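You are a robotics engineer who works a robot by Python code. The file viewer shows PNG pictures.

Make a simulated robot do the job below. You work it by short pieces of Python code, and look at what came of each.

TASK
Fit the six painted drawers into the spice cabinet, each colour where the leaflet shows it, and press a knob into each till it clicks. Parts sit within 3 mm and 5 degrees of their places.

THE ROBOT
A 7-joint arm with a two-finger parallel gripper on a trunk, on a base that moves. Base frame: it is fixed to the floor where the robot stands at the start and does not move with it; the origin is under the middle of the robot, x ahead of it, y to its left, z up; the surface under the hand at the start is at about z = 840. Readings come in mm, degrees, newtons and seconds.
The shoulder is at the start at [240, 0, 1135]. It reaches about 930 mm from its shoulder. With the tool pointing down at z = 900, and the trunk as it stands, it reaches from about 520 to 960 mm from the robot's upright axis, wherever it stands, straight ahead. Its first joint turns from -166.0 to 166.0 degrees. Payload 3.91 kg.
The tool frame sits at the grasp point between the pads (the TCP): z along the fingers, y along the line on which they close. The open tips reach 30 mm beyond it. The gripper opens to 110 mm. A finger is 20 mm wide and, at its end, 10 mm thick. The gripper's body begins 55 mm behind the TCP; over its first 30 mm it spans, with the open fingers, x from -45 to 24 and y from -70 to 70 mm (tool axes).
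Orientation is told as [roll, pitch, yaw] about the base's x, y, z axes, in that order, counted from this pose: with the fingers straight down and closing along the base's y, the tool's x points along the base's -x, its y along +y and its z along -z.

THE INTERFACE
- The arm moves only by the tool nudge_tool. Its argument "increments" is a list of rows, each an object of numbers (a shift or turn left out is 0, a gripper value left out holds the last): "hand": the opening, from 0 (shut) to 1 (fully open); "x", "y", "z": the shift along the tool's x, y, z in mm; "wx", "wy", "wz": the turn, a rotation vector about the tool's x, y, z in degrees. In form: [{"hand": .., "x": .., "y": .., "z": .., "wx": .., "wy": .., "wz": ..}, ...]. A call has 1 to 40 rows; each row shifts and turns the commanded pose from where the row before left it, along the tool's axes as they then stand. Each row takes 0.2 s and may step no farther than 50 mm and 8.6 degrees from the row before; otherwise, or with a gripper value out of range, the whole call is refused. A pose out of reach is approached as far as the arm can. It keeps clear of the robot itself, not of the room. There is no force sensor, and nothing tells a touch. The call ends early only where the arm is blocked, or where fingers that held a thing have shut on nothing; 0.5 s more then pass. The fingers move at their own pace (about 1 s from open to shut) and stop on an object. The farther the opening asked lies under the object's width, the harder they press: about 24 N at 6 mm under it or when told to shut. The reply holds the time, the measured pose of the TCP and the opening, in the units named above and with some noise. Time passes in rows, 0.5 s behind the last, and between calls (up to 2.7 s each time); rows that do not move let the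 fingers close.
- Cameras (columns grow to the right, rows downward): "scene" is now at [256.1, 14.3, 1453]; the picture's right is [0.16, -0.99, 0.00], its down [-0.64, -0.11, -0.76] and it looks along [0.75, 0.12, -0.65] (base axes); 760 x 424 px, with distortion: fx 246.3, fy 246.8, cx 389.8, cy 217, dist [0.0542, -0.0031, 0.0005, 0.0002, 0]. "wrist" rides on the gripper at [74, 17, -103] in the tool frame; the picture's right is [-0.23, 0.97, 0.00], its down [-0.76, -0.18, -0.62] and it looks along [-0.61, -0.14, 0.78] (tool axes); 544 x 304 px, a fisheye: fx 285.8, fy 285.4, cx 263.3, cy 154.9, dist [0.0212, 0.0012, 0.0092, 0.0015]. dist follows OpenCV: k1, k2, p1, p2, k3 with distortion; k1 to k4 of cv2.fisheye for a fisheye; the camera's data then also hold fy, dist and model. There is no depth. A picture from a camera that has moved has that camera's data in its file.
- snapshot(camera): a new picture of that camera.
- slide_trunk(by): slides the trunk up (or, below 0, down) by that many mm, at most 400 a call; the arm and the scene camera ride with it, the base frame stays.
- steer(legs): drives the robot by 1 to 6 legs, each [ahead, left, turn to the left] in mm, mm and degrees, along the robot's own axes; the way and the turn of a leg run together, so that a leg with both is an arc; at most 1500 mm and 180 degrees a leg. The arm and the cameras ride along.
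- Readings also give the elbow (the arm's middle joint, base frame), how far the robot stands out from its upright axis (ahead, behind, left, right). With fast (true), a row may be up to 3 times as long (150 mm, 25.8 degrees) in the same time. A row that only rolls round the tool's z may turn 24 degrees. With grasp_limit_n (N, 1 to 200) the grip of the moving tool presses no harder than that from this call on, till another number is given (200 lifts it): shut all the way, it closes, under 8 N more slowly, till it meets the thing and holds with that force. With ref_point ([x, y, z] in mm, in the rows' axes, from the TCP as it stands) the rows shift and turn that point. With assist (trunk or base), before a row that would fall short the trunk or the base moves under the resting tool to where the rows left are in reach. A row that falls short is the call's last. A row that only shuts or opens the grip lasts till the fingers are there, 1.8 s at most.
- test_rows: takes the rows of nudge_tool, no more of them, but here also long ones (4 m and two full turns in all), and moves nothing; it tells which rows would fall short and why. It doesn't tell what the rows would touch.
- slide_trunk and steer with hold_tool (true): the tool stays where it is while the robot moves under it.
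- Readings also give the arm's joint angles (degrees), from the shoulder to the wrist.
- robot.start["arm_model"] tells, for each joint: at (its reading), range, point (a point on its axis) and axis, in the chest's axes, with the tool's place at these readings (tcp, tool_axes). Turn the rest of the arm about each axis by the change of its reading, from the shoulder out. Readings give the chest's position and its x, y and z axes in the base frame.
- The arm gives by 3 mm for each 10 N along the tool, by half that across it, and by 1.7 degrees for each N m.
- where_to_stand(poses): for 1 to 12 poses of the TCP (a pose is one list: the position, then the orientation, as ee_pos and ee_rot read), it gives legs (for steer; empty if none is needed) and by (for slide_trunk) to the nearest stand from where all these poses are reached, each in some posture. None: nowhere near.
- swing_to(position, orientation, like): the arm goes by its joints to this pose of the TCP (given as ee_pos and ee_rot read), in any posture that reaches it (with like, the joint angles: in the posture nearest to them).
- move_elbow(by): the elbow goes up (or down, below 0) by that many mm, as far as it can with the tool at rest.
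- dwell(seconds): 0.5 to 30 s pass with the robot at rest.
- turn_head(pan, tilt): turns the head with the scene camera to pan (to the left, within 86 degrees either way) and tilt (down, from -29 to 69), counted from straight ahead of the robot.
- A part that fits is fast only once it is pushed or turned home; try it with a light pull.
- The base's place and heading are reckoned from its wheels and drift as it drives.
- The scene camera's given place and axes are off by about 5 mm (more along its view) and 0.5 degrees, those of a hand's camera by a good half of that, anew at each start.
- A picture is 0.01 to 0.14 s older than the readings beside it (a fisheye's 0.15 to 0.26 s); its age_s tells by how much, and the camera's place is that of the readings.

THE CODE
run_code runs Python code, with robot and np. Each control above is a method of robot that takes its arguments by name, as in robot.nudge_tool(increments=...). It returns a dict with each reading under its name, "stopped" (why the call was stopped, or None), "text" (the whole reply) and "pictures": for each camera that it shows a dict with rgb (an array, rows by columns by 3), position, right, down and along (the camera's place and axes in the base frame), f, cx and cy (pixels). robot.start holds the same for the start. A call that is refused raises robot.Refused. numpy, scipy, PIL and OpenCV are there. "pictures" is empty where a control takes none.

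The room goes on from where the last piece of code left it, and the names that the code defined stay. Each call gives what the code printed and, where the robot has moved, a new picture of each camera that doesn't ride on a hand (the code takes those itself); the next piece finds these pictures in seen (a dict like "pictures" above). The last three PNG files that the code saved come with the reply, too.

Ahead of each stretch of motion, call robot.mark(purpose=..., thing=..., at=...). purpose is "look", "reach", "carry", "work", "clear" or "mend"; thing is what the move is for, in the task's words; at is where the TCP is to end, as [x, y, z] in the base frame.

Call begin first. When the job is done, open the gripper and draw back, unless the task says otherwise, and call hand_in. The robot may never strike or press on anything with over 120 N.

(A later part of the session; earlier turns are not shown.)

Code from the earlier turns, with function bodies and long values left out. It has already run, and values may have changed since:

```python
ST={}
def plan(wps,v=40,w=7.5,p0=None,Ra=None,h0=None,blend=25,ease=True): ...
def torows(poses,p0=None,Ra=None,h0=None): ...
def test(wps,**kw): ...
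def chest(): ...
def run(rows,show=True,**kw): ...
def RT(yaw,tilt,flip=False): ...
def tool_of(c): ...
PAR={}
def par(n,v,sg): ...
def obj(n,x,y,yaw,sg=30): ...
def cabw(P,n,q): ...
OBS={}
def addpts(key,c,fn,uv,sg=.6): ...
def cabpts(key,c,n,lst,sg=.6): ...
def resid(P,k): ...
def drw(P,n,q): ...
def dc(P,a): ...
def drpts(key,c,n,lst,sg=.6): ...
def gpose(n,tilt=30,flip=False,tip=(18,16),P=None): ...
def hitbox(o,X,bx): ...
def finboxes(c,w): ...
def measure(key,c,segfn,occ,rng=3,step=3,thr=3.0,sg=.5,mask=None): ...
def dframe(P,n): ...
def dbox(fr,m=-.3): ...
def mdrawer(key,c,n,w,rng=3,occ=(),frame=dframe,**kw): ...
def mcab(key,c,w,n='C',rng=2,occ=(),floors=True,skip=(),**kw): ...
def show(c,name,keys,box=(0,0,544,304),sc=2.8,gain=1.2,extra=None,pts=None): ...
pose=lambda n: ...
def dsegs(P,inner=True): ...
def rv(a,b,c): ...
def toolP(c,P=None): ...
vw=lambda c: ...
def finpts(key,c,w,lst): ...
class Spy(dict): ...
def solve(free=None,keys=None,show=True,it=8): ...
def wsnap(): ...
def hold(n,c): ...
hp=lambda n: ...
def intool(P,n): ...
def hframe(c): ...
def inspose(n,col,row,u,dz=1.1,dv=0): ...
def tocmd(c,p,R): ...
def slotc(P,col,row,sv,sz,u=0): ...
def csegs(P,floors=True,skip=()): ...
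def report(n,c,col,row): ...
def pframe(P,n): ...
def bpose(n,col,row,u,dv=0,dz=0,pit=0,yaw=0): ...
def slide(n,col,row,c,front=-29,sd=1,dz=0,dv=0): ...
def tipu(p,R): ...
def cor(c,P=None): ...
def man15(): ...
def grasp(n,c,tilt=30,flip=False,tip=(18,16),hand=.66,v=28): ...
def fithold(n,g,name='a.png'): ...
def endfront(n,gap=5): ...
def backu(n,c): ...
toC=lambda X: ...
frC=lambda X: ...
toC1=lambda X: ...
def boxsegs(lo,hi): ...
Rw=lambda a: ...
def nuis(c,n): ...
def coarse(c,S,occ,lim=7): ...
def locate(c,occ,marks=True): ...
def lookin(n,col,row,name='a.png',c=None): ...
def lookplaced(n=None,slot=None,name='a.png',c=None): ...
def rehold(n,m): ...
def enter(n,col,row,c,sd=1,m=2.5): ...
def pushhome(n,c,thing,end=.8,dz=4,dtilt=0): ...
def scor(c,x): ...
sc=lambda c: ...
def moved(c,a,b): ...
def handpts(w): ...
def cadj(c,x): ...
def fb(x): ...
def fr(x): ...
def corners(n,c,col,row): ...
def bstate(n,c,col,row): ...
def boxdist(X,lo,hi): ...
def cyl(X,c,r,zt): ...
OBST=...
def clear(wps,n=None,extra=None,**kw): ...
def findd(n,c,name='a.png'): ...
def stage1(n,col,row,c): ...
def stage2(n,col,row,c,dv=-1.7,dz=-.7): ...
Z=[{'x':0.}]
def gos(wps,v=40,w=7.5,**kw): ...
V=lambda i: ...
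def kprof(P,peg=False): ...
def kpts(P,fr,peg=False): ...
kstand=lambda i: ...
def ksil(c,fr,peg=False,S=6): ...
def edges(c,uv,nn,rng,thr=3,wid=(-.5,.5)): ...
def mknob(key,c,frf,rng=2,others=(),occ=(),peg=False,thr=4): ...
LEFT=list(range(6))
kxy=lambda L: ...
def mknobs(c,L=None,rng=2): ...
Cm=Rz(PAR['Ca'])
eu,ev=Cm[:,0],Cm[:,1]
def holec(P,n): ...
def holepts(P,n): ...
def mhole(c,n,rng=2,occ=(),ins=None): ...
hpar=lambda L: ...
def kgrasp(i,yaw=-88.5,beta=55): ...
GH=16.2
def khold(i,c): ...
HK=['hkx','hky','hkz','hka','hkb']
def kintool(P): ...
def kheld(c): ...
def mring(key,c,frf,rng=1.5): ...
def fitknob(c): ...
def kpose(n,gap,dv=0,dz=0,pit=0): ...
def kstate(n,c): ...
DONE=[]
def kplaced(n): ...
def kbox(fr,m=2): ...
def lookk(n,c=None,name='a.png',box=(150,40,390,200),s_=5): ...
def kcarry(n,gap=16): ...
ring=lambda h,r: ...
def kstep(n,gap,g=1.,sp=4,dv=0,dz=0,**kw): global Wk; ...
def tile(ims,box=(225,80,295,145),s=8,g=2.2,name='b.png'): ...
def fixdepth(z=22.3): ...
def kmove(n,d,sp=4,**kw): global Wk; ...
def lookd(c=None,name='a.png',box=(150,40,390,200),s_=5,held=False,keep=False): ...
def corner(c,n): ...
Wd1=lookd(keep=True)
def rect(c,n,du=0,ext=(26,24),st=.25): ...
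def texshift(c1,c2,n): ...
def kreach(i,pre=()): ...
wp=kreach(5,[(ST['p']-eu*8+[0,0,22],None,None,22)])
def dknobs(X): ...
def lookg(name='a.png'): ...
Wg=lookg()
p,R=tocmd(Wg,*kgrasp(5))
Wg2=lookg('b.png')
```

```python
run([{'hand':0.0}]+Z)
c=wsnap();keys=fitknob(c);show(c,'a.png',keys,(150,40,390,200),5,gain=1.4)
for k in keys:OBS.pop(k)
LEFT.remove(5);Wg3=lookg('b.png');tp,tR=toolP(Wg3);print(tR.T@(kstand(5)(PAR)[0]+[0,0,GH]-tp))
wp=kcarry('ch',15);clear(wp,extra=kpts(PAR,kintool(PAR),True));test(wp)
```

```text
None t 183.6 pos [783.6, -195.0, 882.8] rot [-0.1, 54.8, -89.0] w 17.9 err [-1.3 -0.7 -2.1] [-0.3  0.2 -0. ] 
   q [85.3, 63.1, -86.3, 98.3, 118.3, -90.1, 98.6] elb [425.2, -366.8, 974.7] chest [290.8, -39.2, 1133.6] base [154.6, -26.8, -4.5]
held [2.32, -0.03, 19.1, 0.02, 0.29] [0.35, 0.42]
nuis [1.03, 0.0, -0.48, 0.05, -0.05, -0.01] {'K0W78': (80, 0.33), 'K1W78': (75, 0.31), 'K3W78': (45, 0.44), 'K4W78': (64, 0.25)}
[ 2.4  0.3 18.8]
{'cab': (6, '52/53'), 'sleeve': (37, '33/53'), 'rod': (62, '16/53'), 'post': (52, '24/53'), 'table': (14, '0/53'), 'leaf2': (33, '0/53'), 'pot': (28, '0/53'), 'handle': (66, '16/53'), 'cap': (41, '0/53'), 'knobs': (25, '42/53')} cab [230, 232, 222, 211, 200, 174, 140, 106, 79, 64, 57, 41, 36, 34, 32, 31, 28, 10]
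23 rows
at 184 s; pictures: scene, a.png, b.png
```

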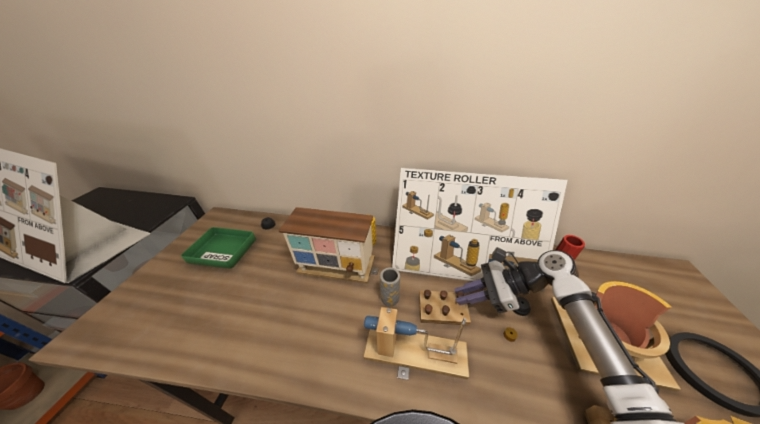

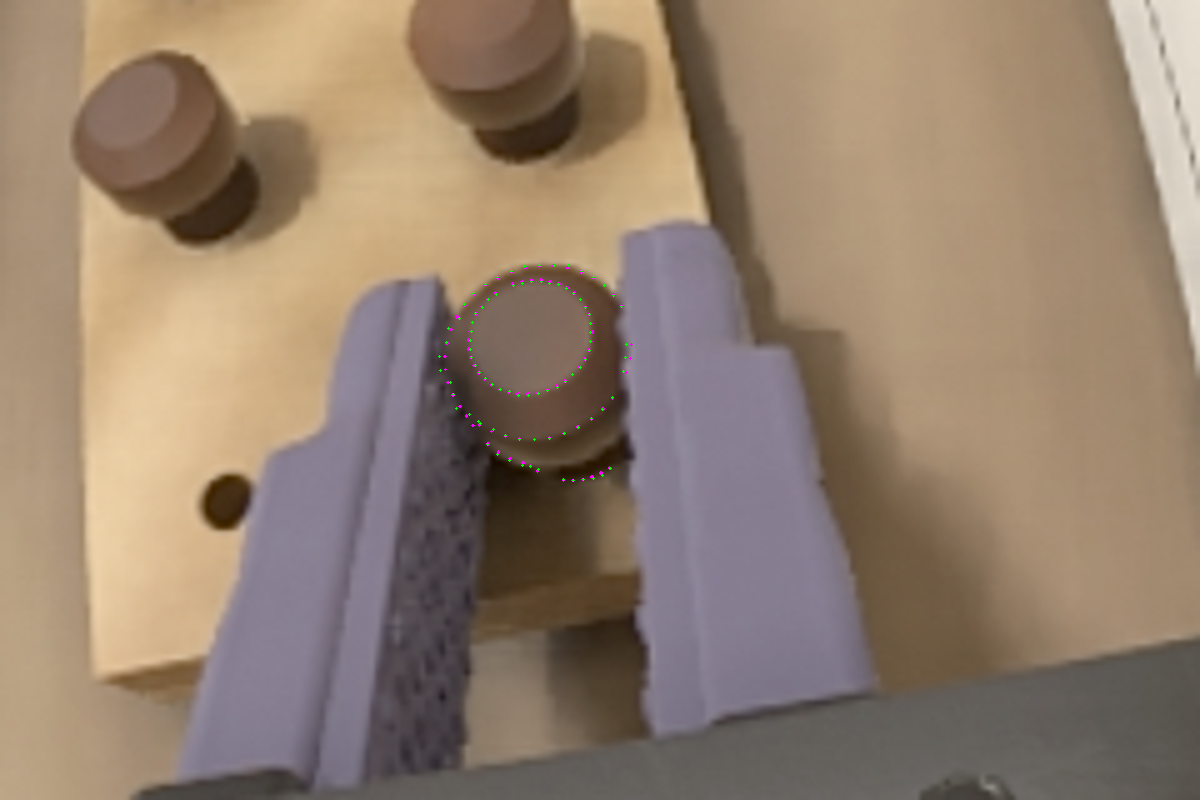

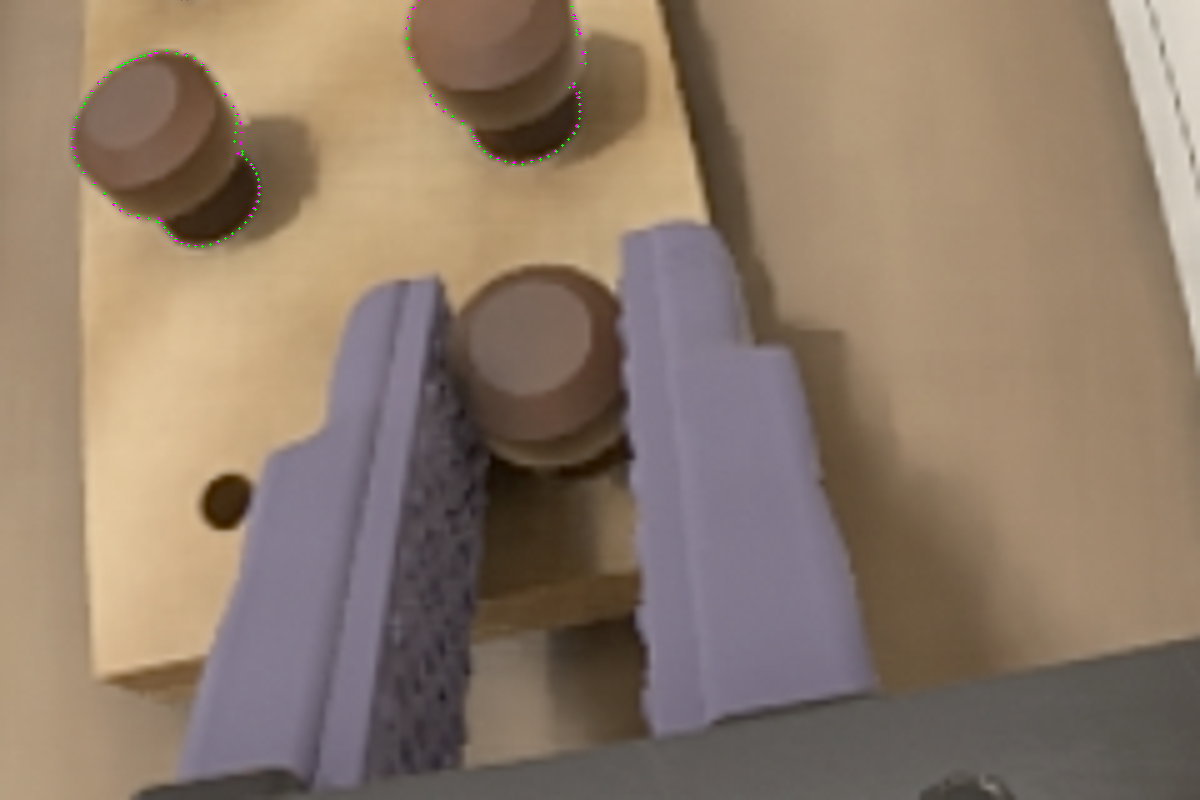

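```python
def gos(wps,v=40,w=7.5,**kw): return run(torows(plan(wps,v,w))+Z+Z,**kw)
par('hkz',18.95,.05);par('hkx',2.35,2)
wp=kcarry('ch',14)
robot.mark(purpose='carry',thing='knob for the charcoal drawer',at=kpose('ch',0)[0].round().tolist())
gos(wp,v=44,w=8)
Wk=lookk('ch');print('lag',Cm.T@(ST['p']-toolP(Wk)[0]));_=lookd(Wk,'b.png',(60,40,300,200),held=True)
```

```text
None t 188.5 pos [792.0, 177.4, 932.8] rot [0.0, -35.2, -4.4] w 17.9 err [-1.6 -2.8 -1. ] [0.  0.2 0. ] 
   q [19.3, 101.0, -101.1, 129.8, 58.4, -87.8, 114.3] elb [728.8, -161.9, 1195.9] chest [290.8, -39.2, 1133.8] base [154.6, -26.8, -4.5]
held [2.39, -0.0, 18.94, 0.47, -0.28] [0.36, 0.45]
nuis [1.52, -0.39, -0.13, 0.06, 0.03, 0.01] ['HblW79']
gap 13.43  tip v,z -2.44 -0.86  flange v,z -2.51 -0.91  yaw,pitch 0.5 0.4
lag [-0.7  2.7  1. ]
ye gap 0.52 n 63 rms 0.47
nuis [1.52, -0.39, -0.13, 0.06, 0.03, 0.01] ['HblW79']
at 189 s; pictures: scene, a.png, b.png
```

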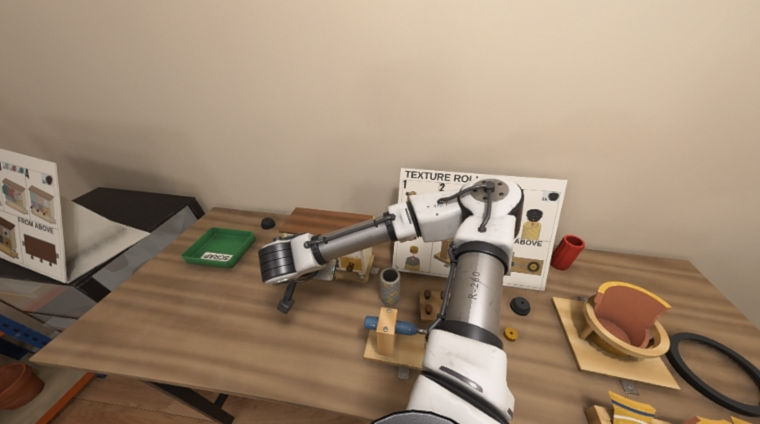

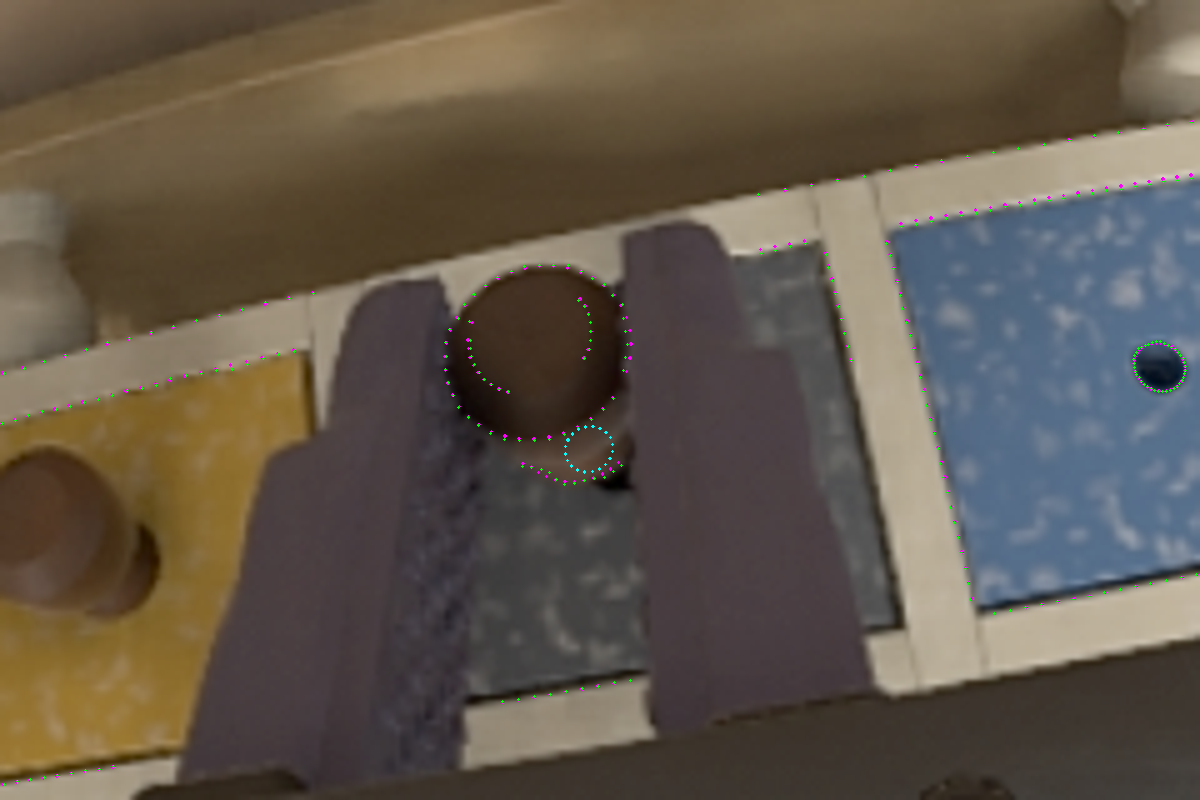

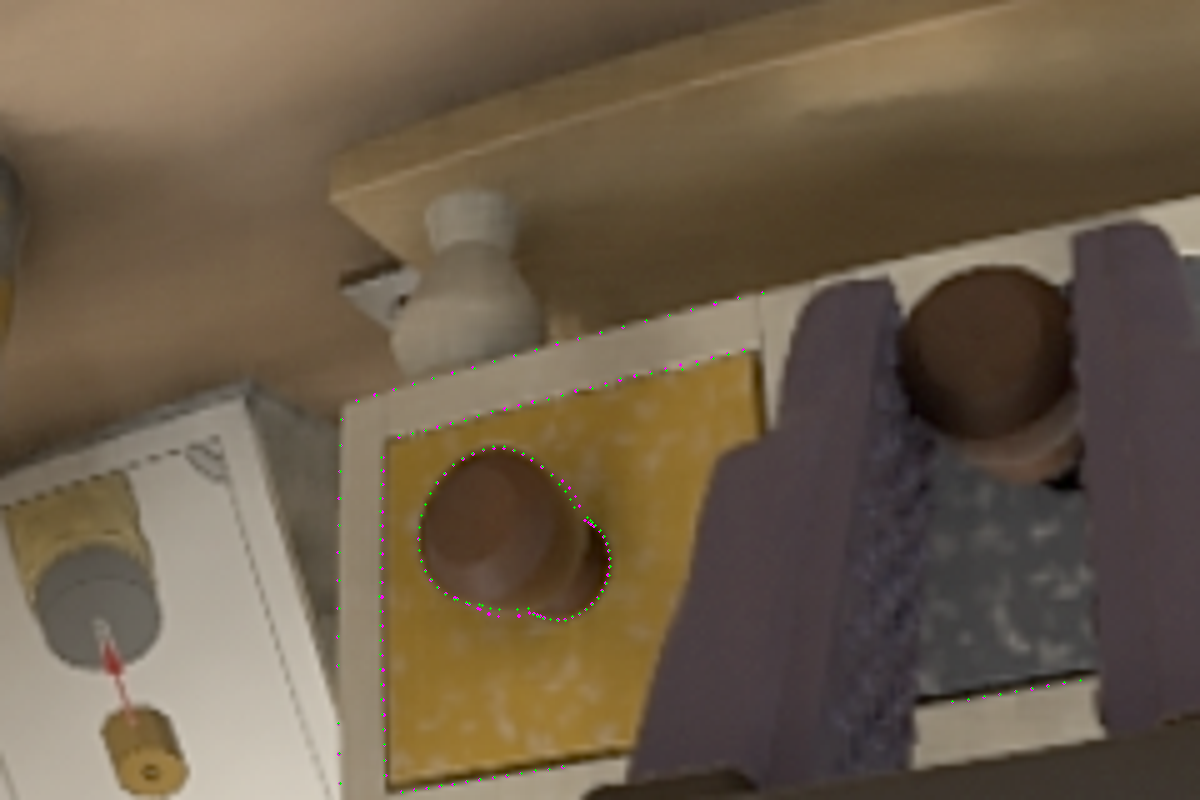

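```python
kstep('ch',10.5,1.0)
```

```text
None t 189.6 pos [794.2, 180.4, 934.6] rot [0.0, -35.2, -4.4] w 17.9 err [-2.5 -2.  -0.1] [0.  0.2 0. ] 
   q [18.9, 101.0, -101.0, 129.2, 58.6, -87.8, 114.0] elb [727.8, -155.0, 1195.3] chest [290.8, -39.2, 1133.8] base [154.6, -26.8, -4.5]
held [2.43, 0.01, 18.94, 0.2, 0.24] [0.39, 0.42]
nuis [1.42, 0.24, -0.45, 0.04, 0.04, -0.01] ['HblW80']
gap 11.38  tip v,z 0.45 0.25  flange v,z 0.42 0.27  yaw,pitch 0.2 -0.1
cmd [2.9 2.4 0.9] read [2.  3.2 1.8] seen [2.1 3.  1.4]
at 190 s; pictures: scene, a.png
```

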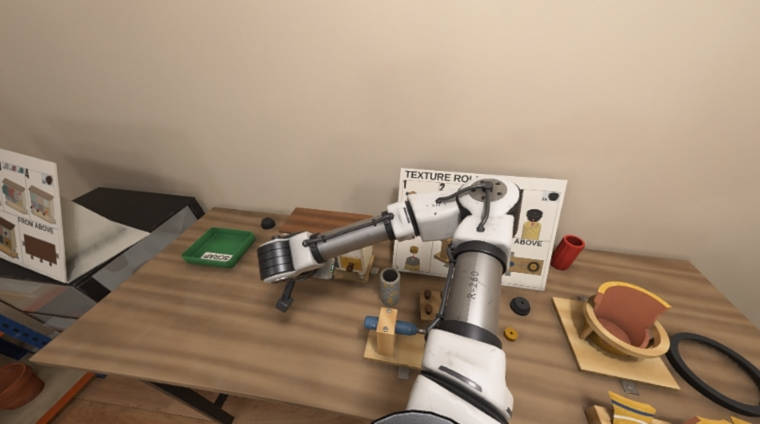

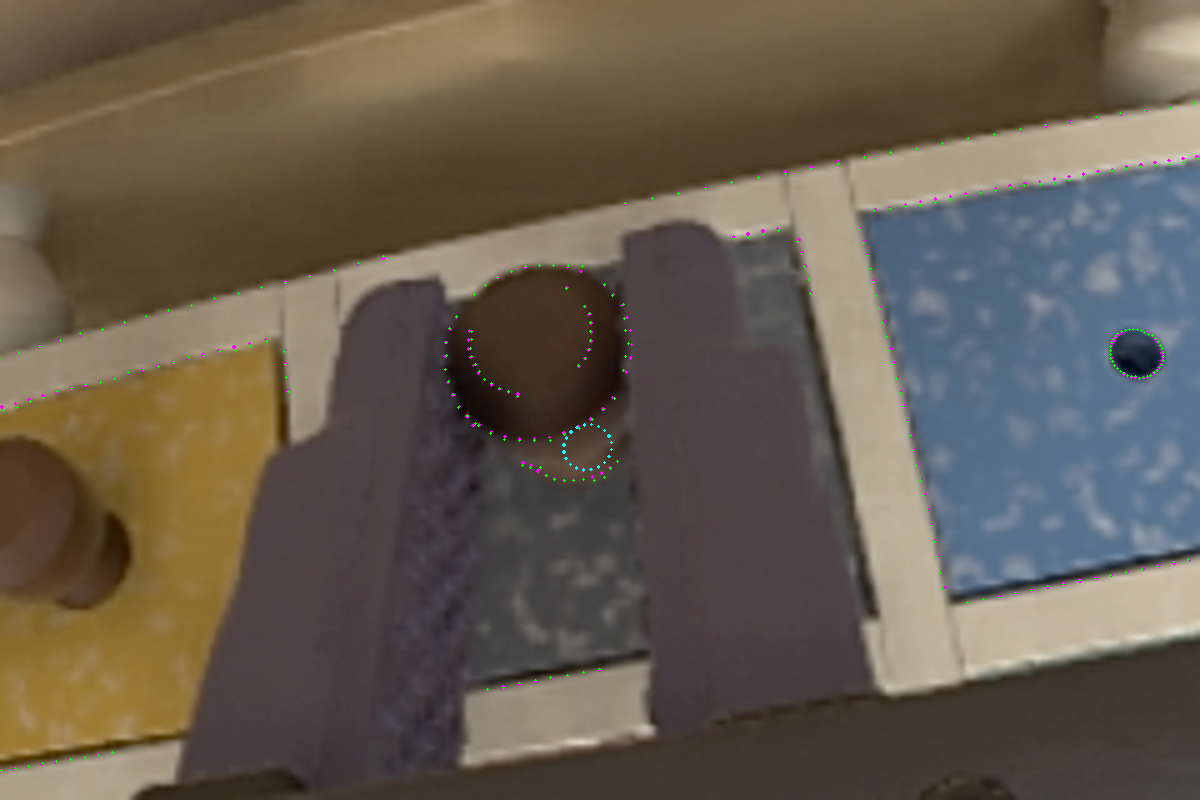

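```python
robot.mark(purpose='work',thing='knob of the charcoal drawer',at=(ST['p']+eu*11).round().tolist())
Wpre=Wk
kmove('ch',[7,-.25,-.2],sp=3)
```

```text
None t 190.9 pos [798.3, 180.2, 934.1] rot [0.0, -34.9, -4.4] w 17.9 err [-5.4 -1.4 -0.4] [0.  0.5 0. ] 
   q [19.0, 101.5, -101.3, 128.5, 59.1, -86.8, 113.5] elb [726.1, -157.8, 1196.7] chest [290.5, -39.2, 1134.1] base [154.5, -26.8, -4.5]
held [2.45, -0.05, 18.94, -0.04, 0.17] [0.43, 0.43]
nuis [1.61, -0.01, -0.28, 0.03, 0.03, -0.0] ['HblW81']
gap 7.03  tip v,z 0.10 0.29  flange v,z 0.11 0.34  yaw,pitch -0.1 -0.3
cmd [ 7.  -0.2 -0.2] read [ 4.1  0.1 -0.5] seen [ 4.5 -0.1  0.2] lag [2.7 2.  0.1]
at 191 s; pictures: scene, a.png, b.png
```

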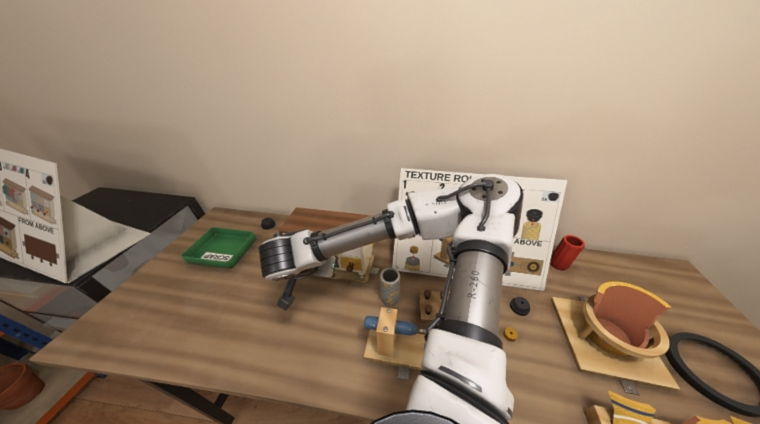

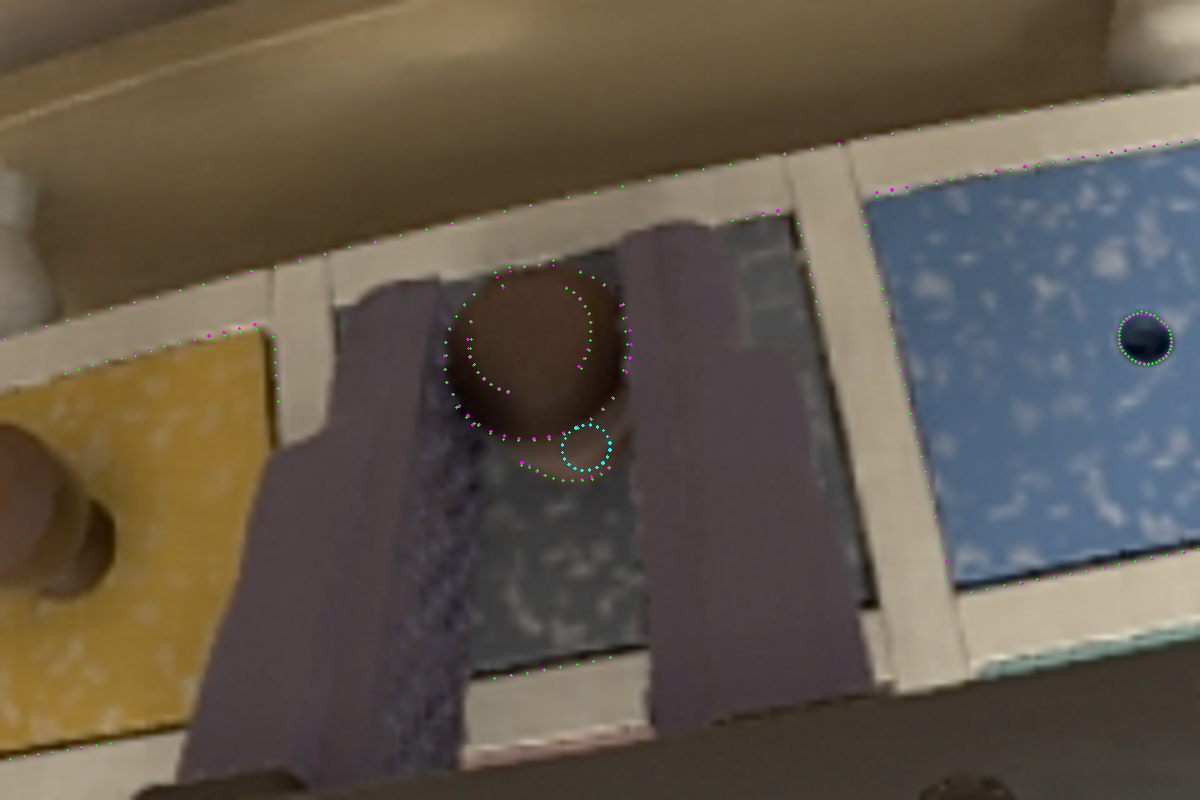

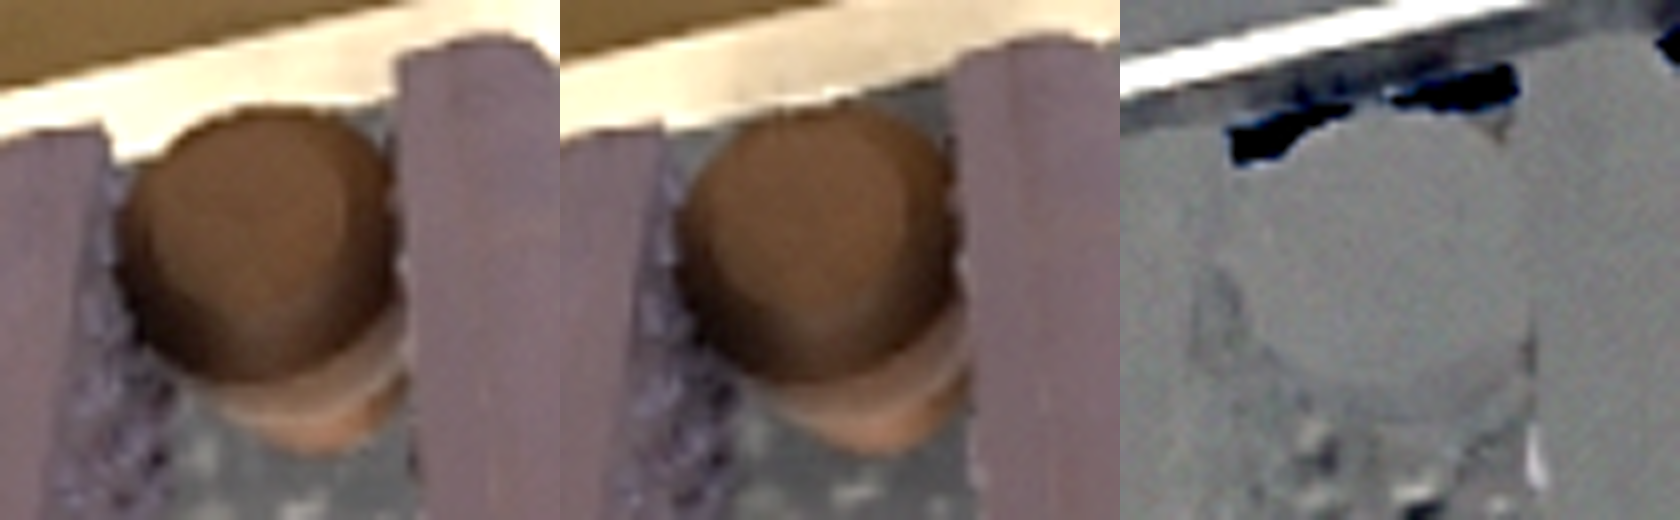

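```python
kmove('ch',[8.5,0,-.2],sp=3)
```

```text
None t 192.4 pos [805.5, 179.4, 934.2] rot [-0.1, -34.8, -4.2] w 17.9 err [-6.7 -1.6 -0.1] [-0.   0.6  0.1] 
   q [19.3, 101.3, -101.2, 127.6, 59.2, -86.1, 112.3] elb [728.8, -158.7, 1198.4] chest [290.5, -38.3, 1134.8] base [154.5, -26.8, -4.5]
held [2.44, 0.01, 18.94, 0.22, 0.73] [0.34, 0.33]
nuis [1.31, 0.08, -0.45, 0.02, 0.01, -0.04] ['HblW82']
gap 1.07  tip v,z 0.42 -0.03  flange v,z 0.38 0.10  yaw,pitch 0.3 -1.0
cmd [ 8.5  0.  -0.2] read [ 7.2 -0.2  0.1] seen [ 6.   0.1 -0. ] lag [ 5.3  2.  -0.1]
at 192 s; pictures: scene, a.png, b.png
```

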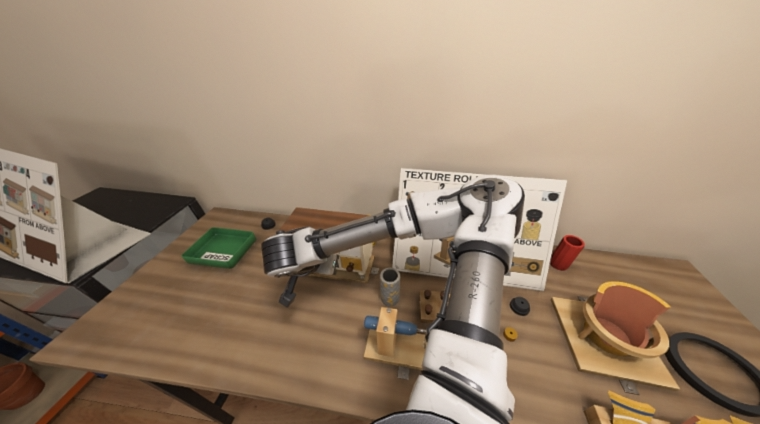

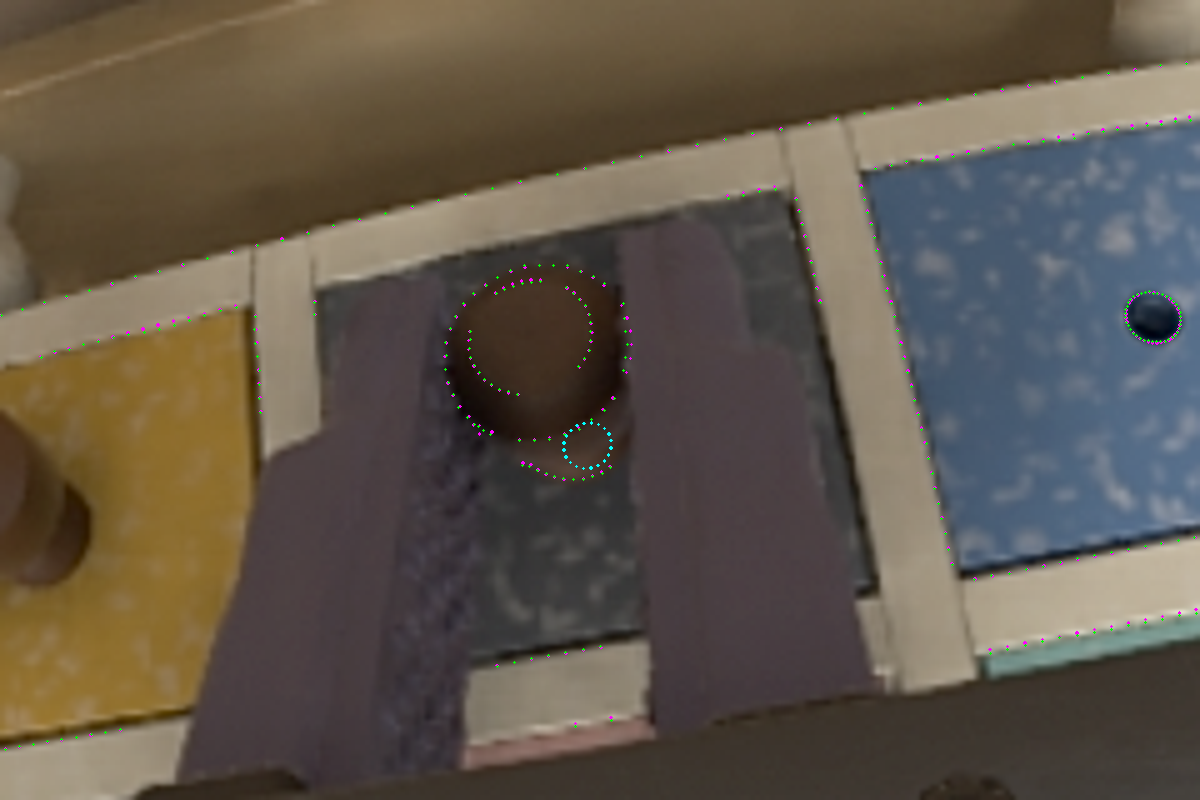

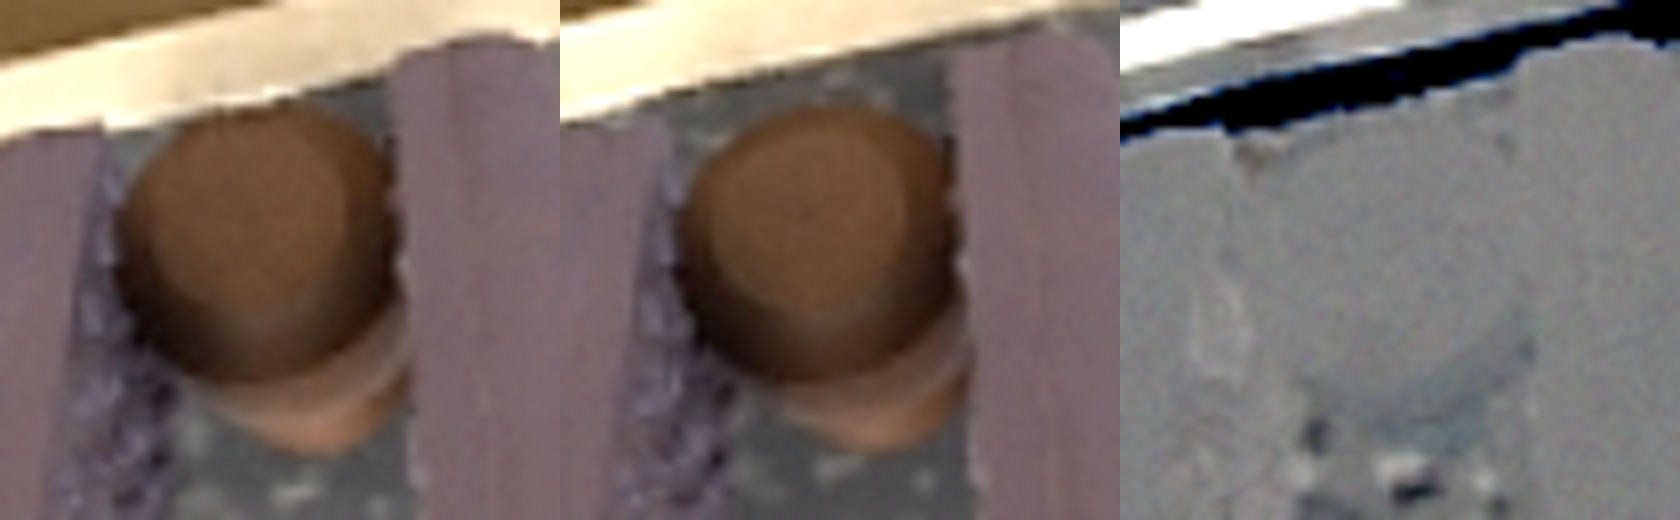

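```python
def krelease(n):
    d=ST['R'].T@(-eu*4)
    run([dict(x=d[0],y=d[1],z=d[2],hand=.23),{},{}],show=False)
    gos([(ST['p']-eu*31,None,None,14)])
    DONE.append(n);par('g'+n,1,3)
    c=lookd();print('corner',corner(c,n),'lag',Cm.T@(ST['p']-toolP(c)[0]));return c
print(Z)
def krelease(n):
    d=ST['R'].T@(-eu*4)
    run([dict(x=d[0],y=d[1],z=d[2]),{'hand':.23}],show=False)
    gos([(ST['p']-eu*31,None,None,14)])
    DONE.append(n);par('g'+n,1,3)
    c=lookd();print('corner',corner(c,n),'lag',Cm.T@(ST['p']-toolP(c)[0]));return c
Wd0=krelease('ch');_=texshift(Wpre,Wd0,'ch')
```

```text
[{'x': 0.0}]
None t 194.6 pos [775.8, 181.8, 934.6] rot [0.1, -35.3, -4.4] w 25.7 err [-1.5 -1.9  0.3] [0.1 0.1 0.1] 
   q [17.9, 101.4, -101.2, 131.8, 58.8, -89.2, 117.2] elb [728.3, -149.6, 1201.9] chest [290.8, -37.7, 1133.6] base [154.6, -26.8, -4.5]
ye gap 0.65 n 35 rms 0.33
ch gap 0.66 n 42 rms 0.51
nuis [1.18, -0.24, -0.83, 0.08, 0.03, 0.02] ['HblW83']
corner [-30.8   0.3  -2.3] lag [0.  2.  0.7]
ncc 0.98 dv -0.04 dz 0.02  => du 0.07 [-175.   19.   61.] 16.0
at 195 s; pictures: scene, a.png
```

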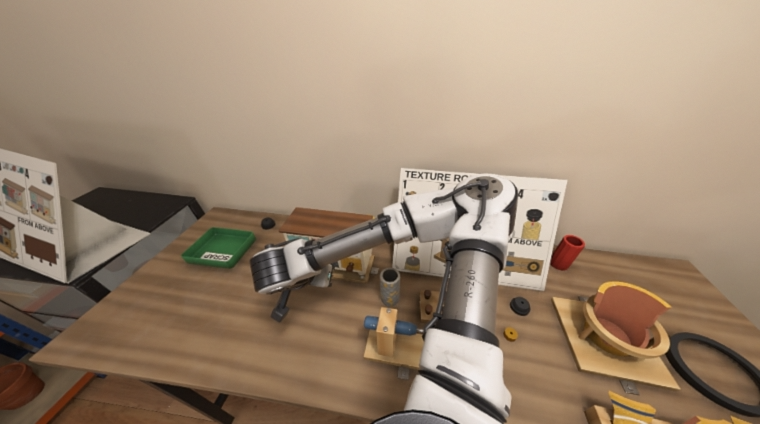

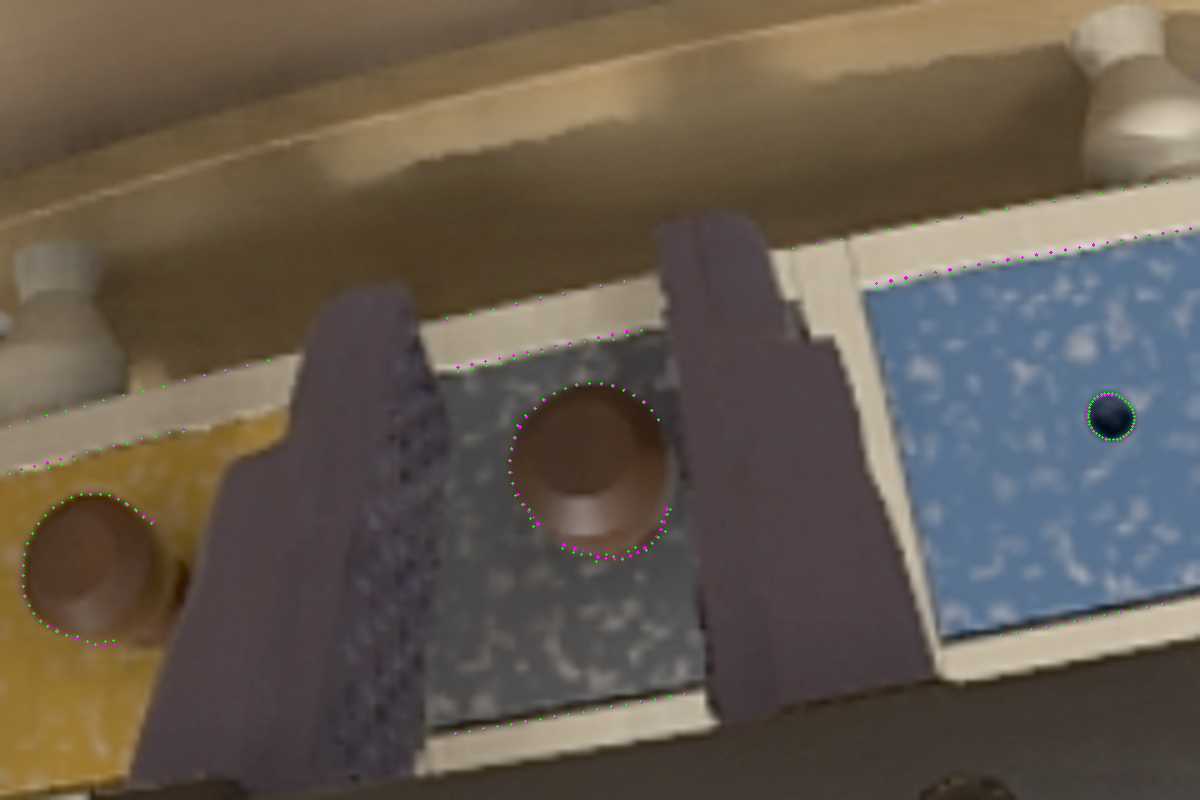

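```python
def kpress(n,c,over=10):
    cc=corner(c,n);lag0=Cm.T@(ST['p']-toolP(c)[0])
    run([{'hand':0.0}],show=False)
    d=np.array([-23.95-cc[0]-lag0[0]+over,-cc[1]-1,-cc[2]]);p0=ST['p'].copy()
    gos([(p0+Cm@[min(4,-25.5-cc[0]),d[1],d[2]],None,None,6),(p0+Cm@d,None,None,5)])
    Wp=wsnap();ck=locate(Wp,[kbox(kplaced(m)(PAR)) for m in DONE],False);print('corner',corner(Wp,n).round(2).tolist(),'lag',Cm.T@(ST['p']-toolP(Wp)[0]))
    for k in ck:OBS.pop(k)
    return Wp
Wp=kpress('ch',Wd0,12)
robot.mark(purpose='clear',thing='knob of the charcoal drawer',at=(ST['p']-eu*24).round().tolist())
gos([(ST['p']-eu*15,None,None,15),(ST['p']-eu*24,None,.27,8)])
Wd1=lookd();_=texshift(Wd0,Wd1,'ch')
```

```text
None t 197.1 pos [784.4, 180.5, 936.5] rot [0.1, -34.0, -3.8] w 0.0 err [-11.5  -0.5  -0.1] [0.2 1.3 0.7] 
   q [19.1, 101.2, -100.3, 130.4, 60.2, -87.7, 114.1] elb [729.4, -157.7, 1199.5] chest [290.7, -39.8, 1135.4] base [154.4, -26.8, -4.5]
corner [-23.17, 0.16, -0.16] lag [10.8  1.1  0.3]
None t 198.4 pos [770.9, 181.1, 936.6] rot [0.2, -35.4, -4.3] w 30.1 err [-1.1 -1.7  0. ] [ 0.2 -0.1  0.2] 
   q [17.7, 101.4, -100.8, 132.6, 59.2, -90.0, 117.9] elb [732.8, -150.4, 1201.9] chest [291.4, -38.7, 1134.7] base [154.6, -26.8, -4.5]
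ye gap 0.91 n 28 rms 0.29
ch gap 0.72 n 52 rms 0.53
nuis [0.54, 0.12, -0.52, 0.02, 0.04, 0.01] ['HblW85']
ncc 0.97 dv -0.07 dz -0.10  => du -0.37 [-181.   18.   63.] 14.8
at 198 s; pictures: scene, a.png
```

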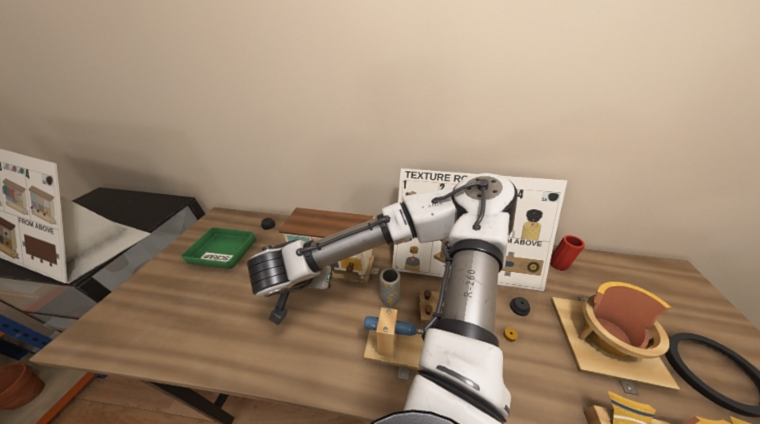

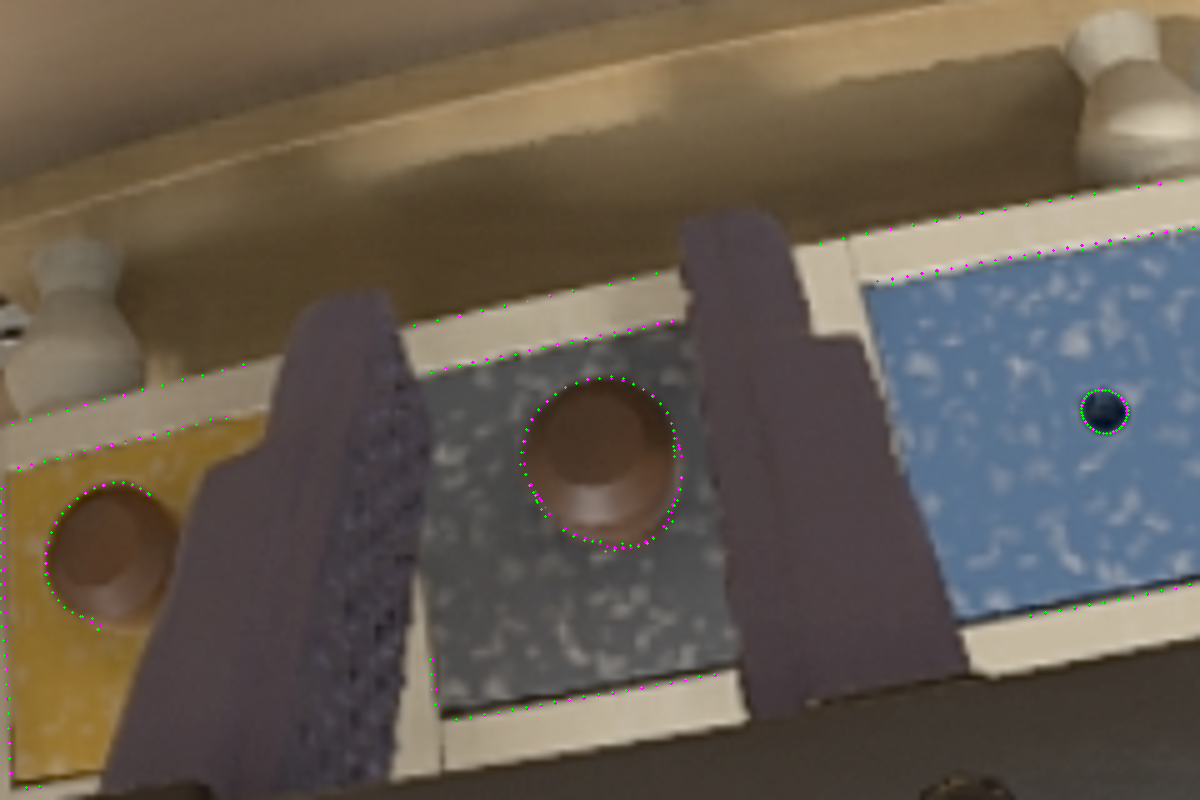

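```python
wp=kreach(1,[(ST['p']-eu*10+[0,-8,28],None,None,28)]);clear(wp);test(wp)
robot.mark(purpose='reach',thing='knob',at=kgrasp(1)[0].round().tolist())
gos(wp,v=44,w=8)
Wg=lookg()
```

```text
{'cab': (38, '0/48'), 'sleeve': (66, '11/48'), 'rod': (55, '47/48'), 'post': (47, '24/48'), 'table': (55, '47/48'), 'leaf2': (88, '47/48'), 'pot': (58, '47/48'), 'handle': (53, '47/48'), 'cap': (85, '47/48'), 'knobs': (17, '0/48')} cab [38, 43, 43, 43, 43, 44, 46, 62, 82, 103, 128, 155, 173, 189, 205, 217]
20 rows
None t 202.7 pos [742.5, -170.7, 920.8] rot [-0.3, 55.1, -88.8] w 30.1 err [ 0.4 -2.6  0.2] [ 0.1  0.2 -0.1] 
   q [91.3, 61.4, -84.5, 110.2, 118.7, -91.5, 106.4] elb [391.4, -365.9, 964.0] chest [291.3, -39.1, 1135.2] base [154.6, -26.8, -4.5]
nuis [0.47, 0.49, -1.72, -0.1, -0.15, 0.59] {'K0W86': (63, 0.36), 'K1W86': (54, 0.36), 'K3W86': (63, 0.31), 'K4W86': (36, 0.36)}
at 203 s; pictures: scene, a.png
```

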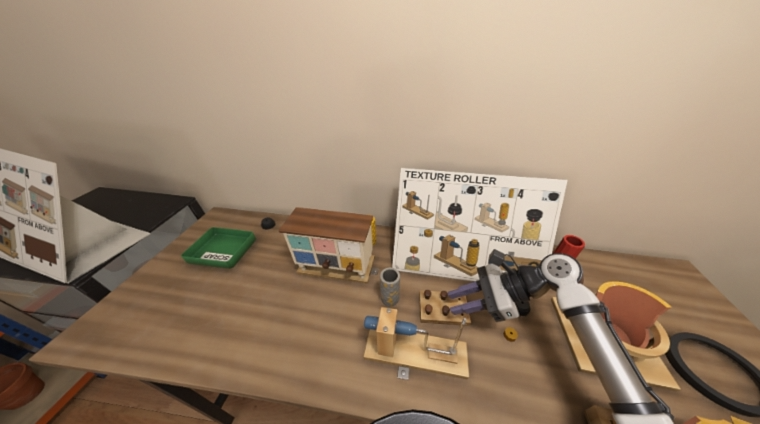

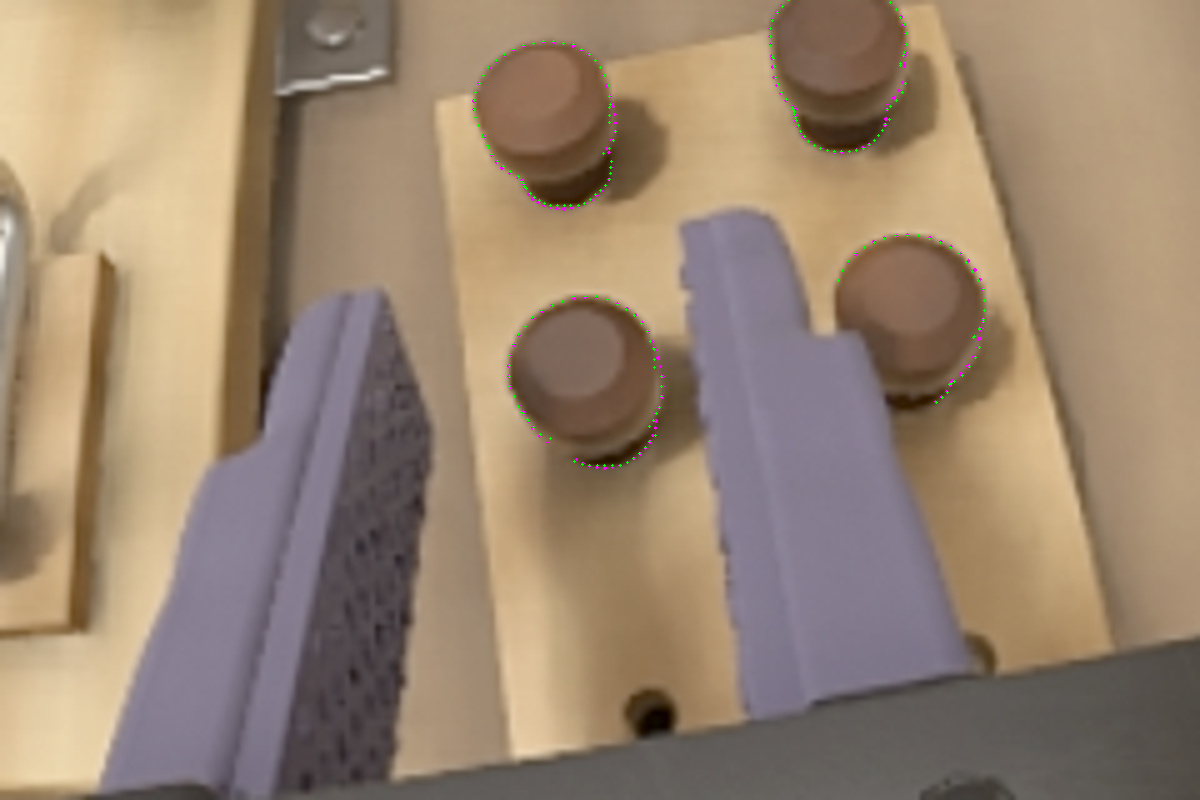

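```python
def kdown(i):
    global Wg2
    p,R=tocmd(Wg,*kgrasp(i));p=p+[.4,0,1]
    gos([(p+[0,-1,8],R,.235,20),(p,R,None,8)])
    Wg2=lookg('b.png');khold(i,Wg2);print([round(float(PAR[k]),2) for k in HK], toolP(Wg2)[0]-kgrasp(i)[0])
def kclose(i):
    global Wg3
    run([{'hand':0.0}]+Z)
    LEFT.remove(i)
    c=wsnap();keys=fitknob(c);show(c,'a.png',keys,(150,40,390,200),5,gain=1.4)
    for k in keys:OBS.pop(k)
    if len(LEFT)>1:
        Wg3=lookg('b.png');tp,tR=toolP(Wg3);print(tR.T@(kstand(i)(PAR)[0]+[0,0,GH]-tp))
kdown(1)
```

```text
None t 204.0 pos [742.1, -156.2, 889.3] rot [-0.2, 54.9, -89.2] w 25.8 err [ 0.4 -1.8  0.4] [-0.1  0.1 -0. ] 
   q [92.3, 58.6, -88.1, 110.8, 114.7, -89.6, 105.4] elb [387.7, -356.9, 947.6] chest [291.3, -39.1, 1135.2] base [154.6, -26.8, -4.5]
nuis [1.19, 0.77, -0.39, 0.07, -0.12, 0.45] {'K0W87': (61, 0.22), 'K1W87': (49, 0.31), 'K3W87': (62, 0.29), 'K4W87': (47, 0.28)}
[-1.67, 0.0, 22.26, 0.0, 0.0] [0.9 0.8 1.5]
at 204 s; pictures: scene, b.png
```

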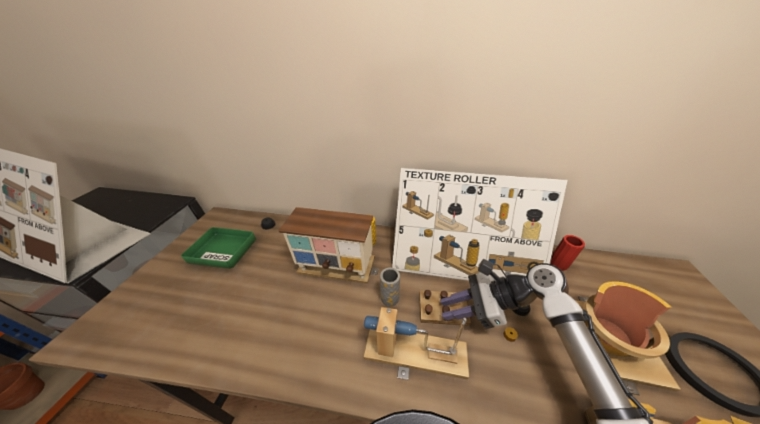

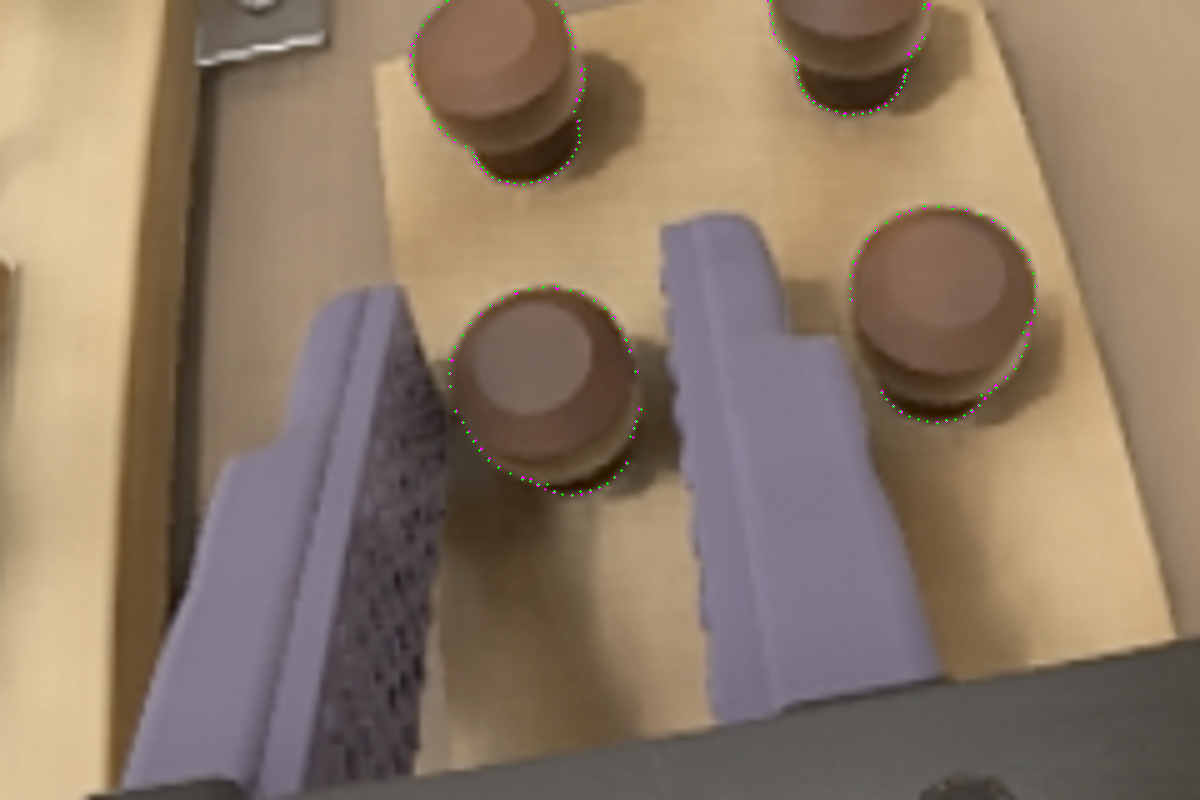

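```python
kclose(1)
wp=kcarry('bl',14);clear(wp,extra=kpts(PAR,kintool(PAR),True));test(wp)
```

```text
None t 205.0 pos [742.1, -156.3, 889.5] rot [-0.2, 54.9, -89.2] w 17.8 err [ 0.4 -1.9  0.6] [-0.1  0.1 -0. ] 
   q [92.3, 58.6, -88.1, 110.8, 114.7, -89.6, 105.4] elb [387.7, -356.9, 947.6] chest [291.3, -39.1, 1135.2] base [154.6, -26.8, -4.5]
held [-1.24, 0.19, 21.68, -0.86, 0.66] [0.45, 0.33]
nuis [1.23, 0.76, -0.3, 0.02, -0.15, 0.42] {'K0W89': (62, 0.23), 'K3W89': (61, 0.24), 'K4W89': (55, 0.28)}
[-1.8 -0.9 22.5]
{'cab': (5, '57/58'), 'sleeve': (35, '24/58'), 'rod': (39, '7/58'), 'post': (50, '21/58'), 'table': (14, '0/58'), 'leaf2': (74, '0/58'), 'pot': (57, '0/58'), 'handle': (57, '0/58'), 'cap': (72, '0/58'), 'knobs': (19, '47/58')} cab [200, 202, 190, 177, 163, 142, 112, 85, 68, 59, 50, 39, 34, 33, 31, 30, 30, 29, 22, 5]
23 rows
at 205 s; pictures: scene, a.png, b.png
```

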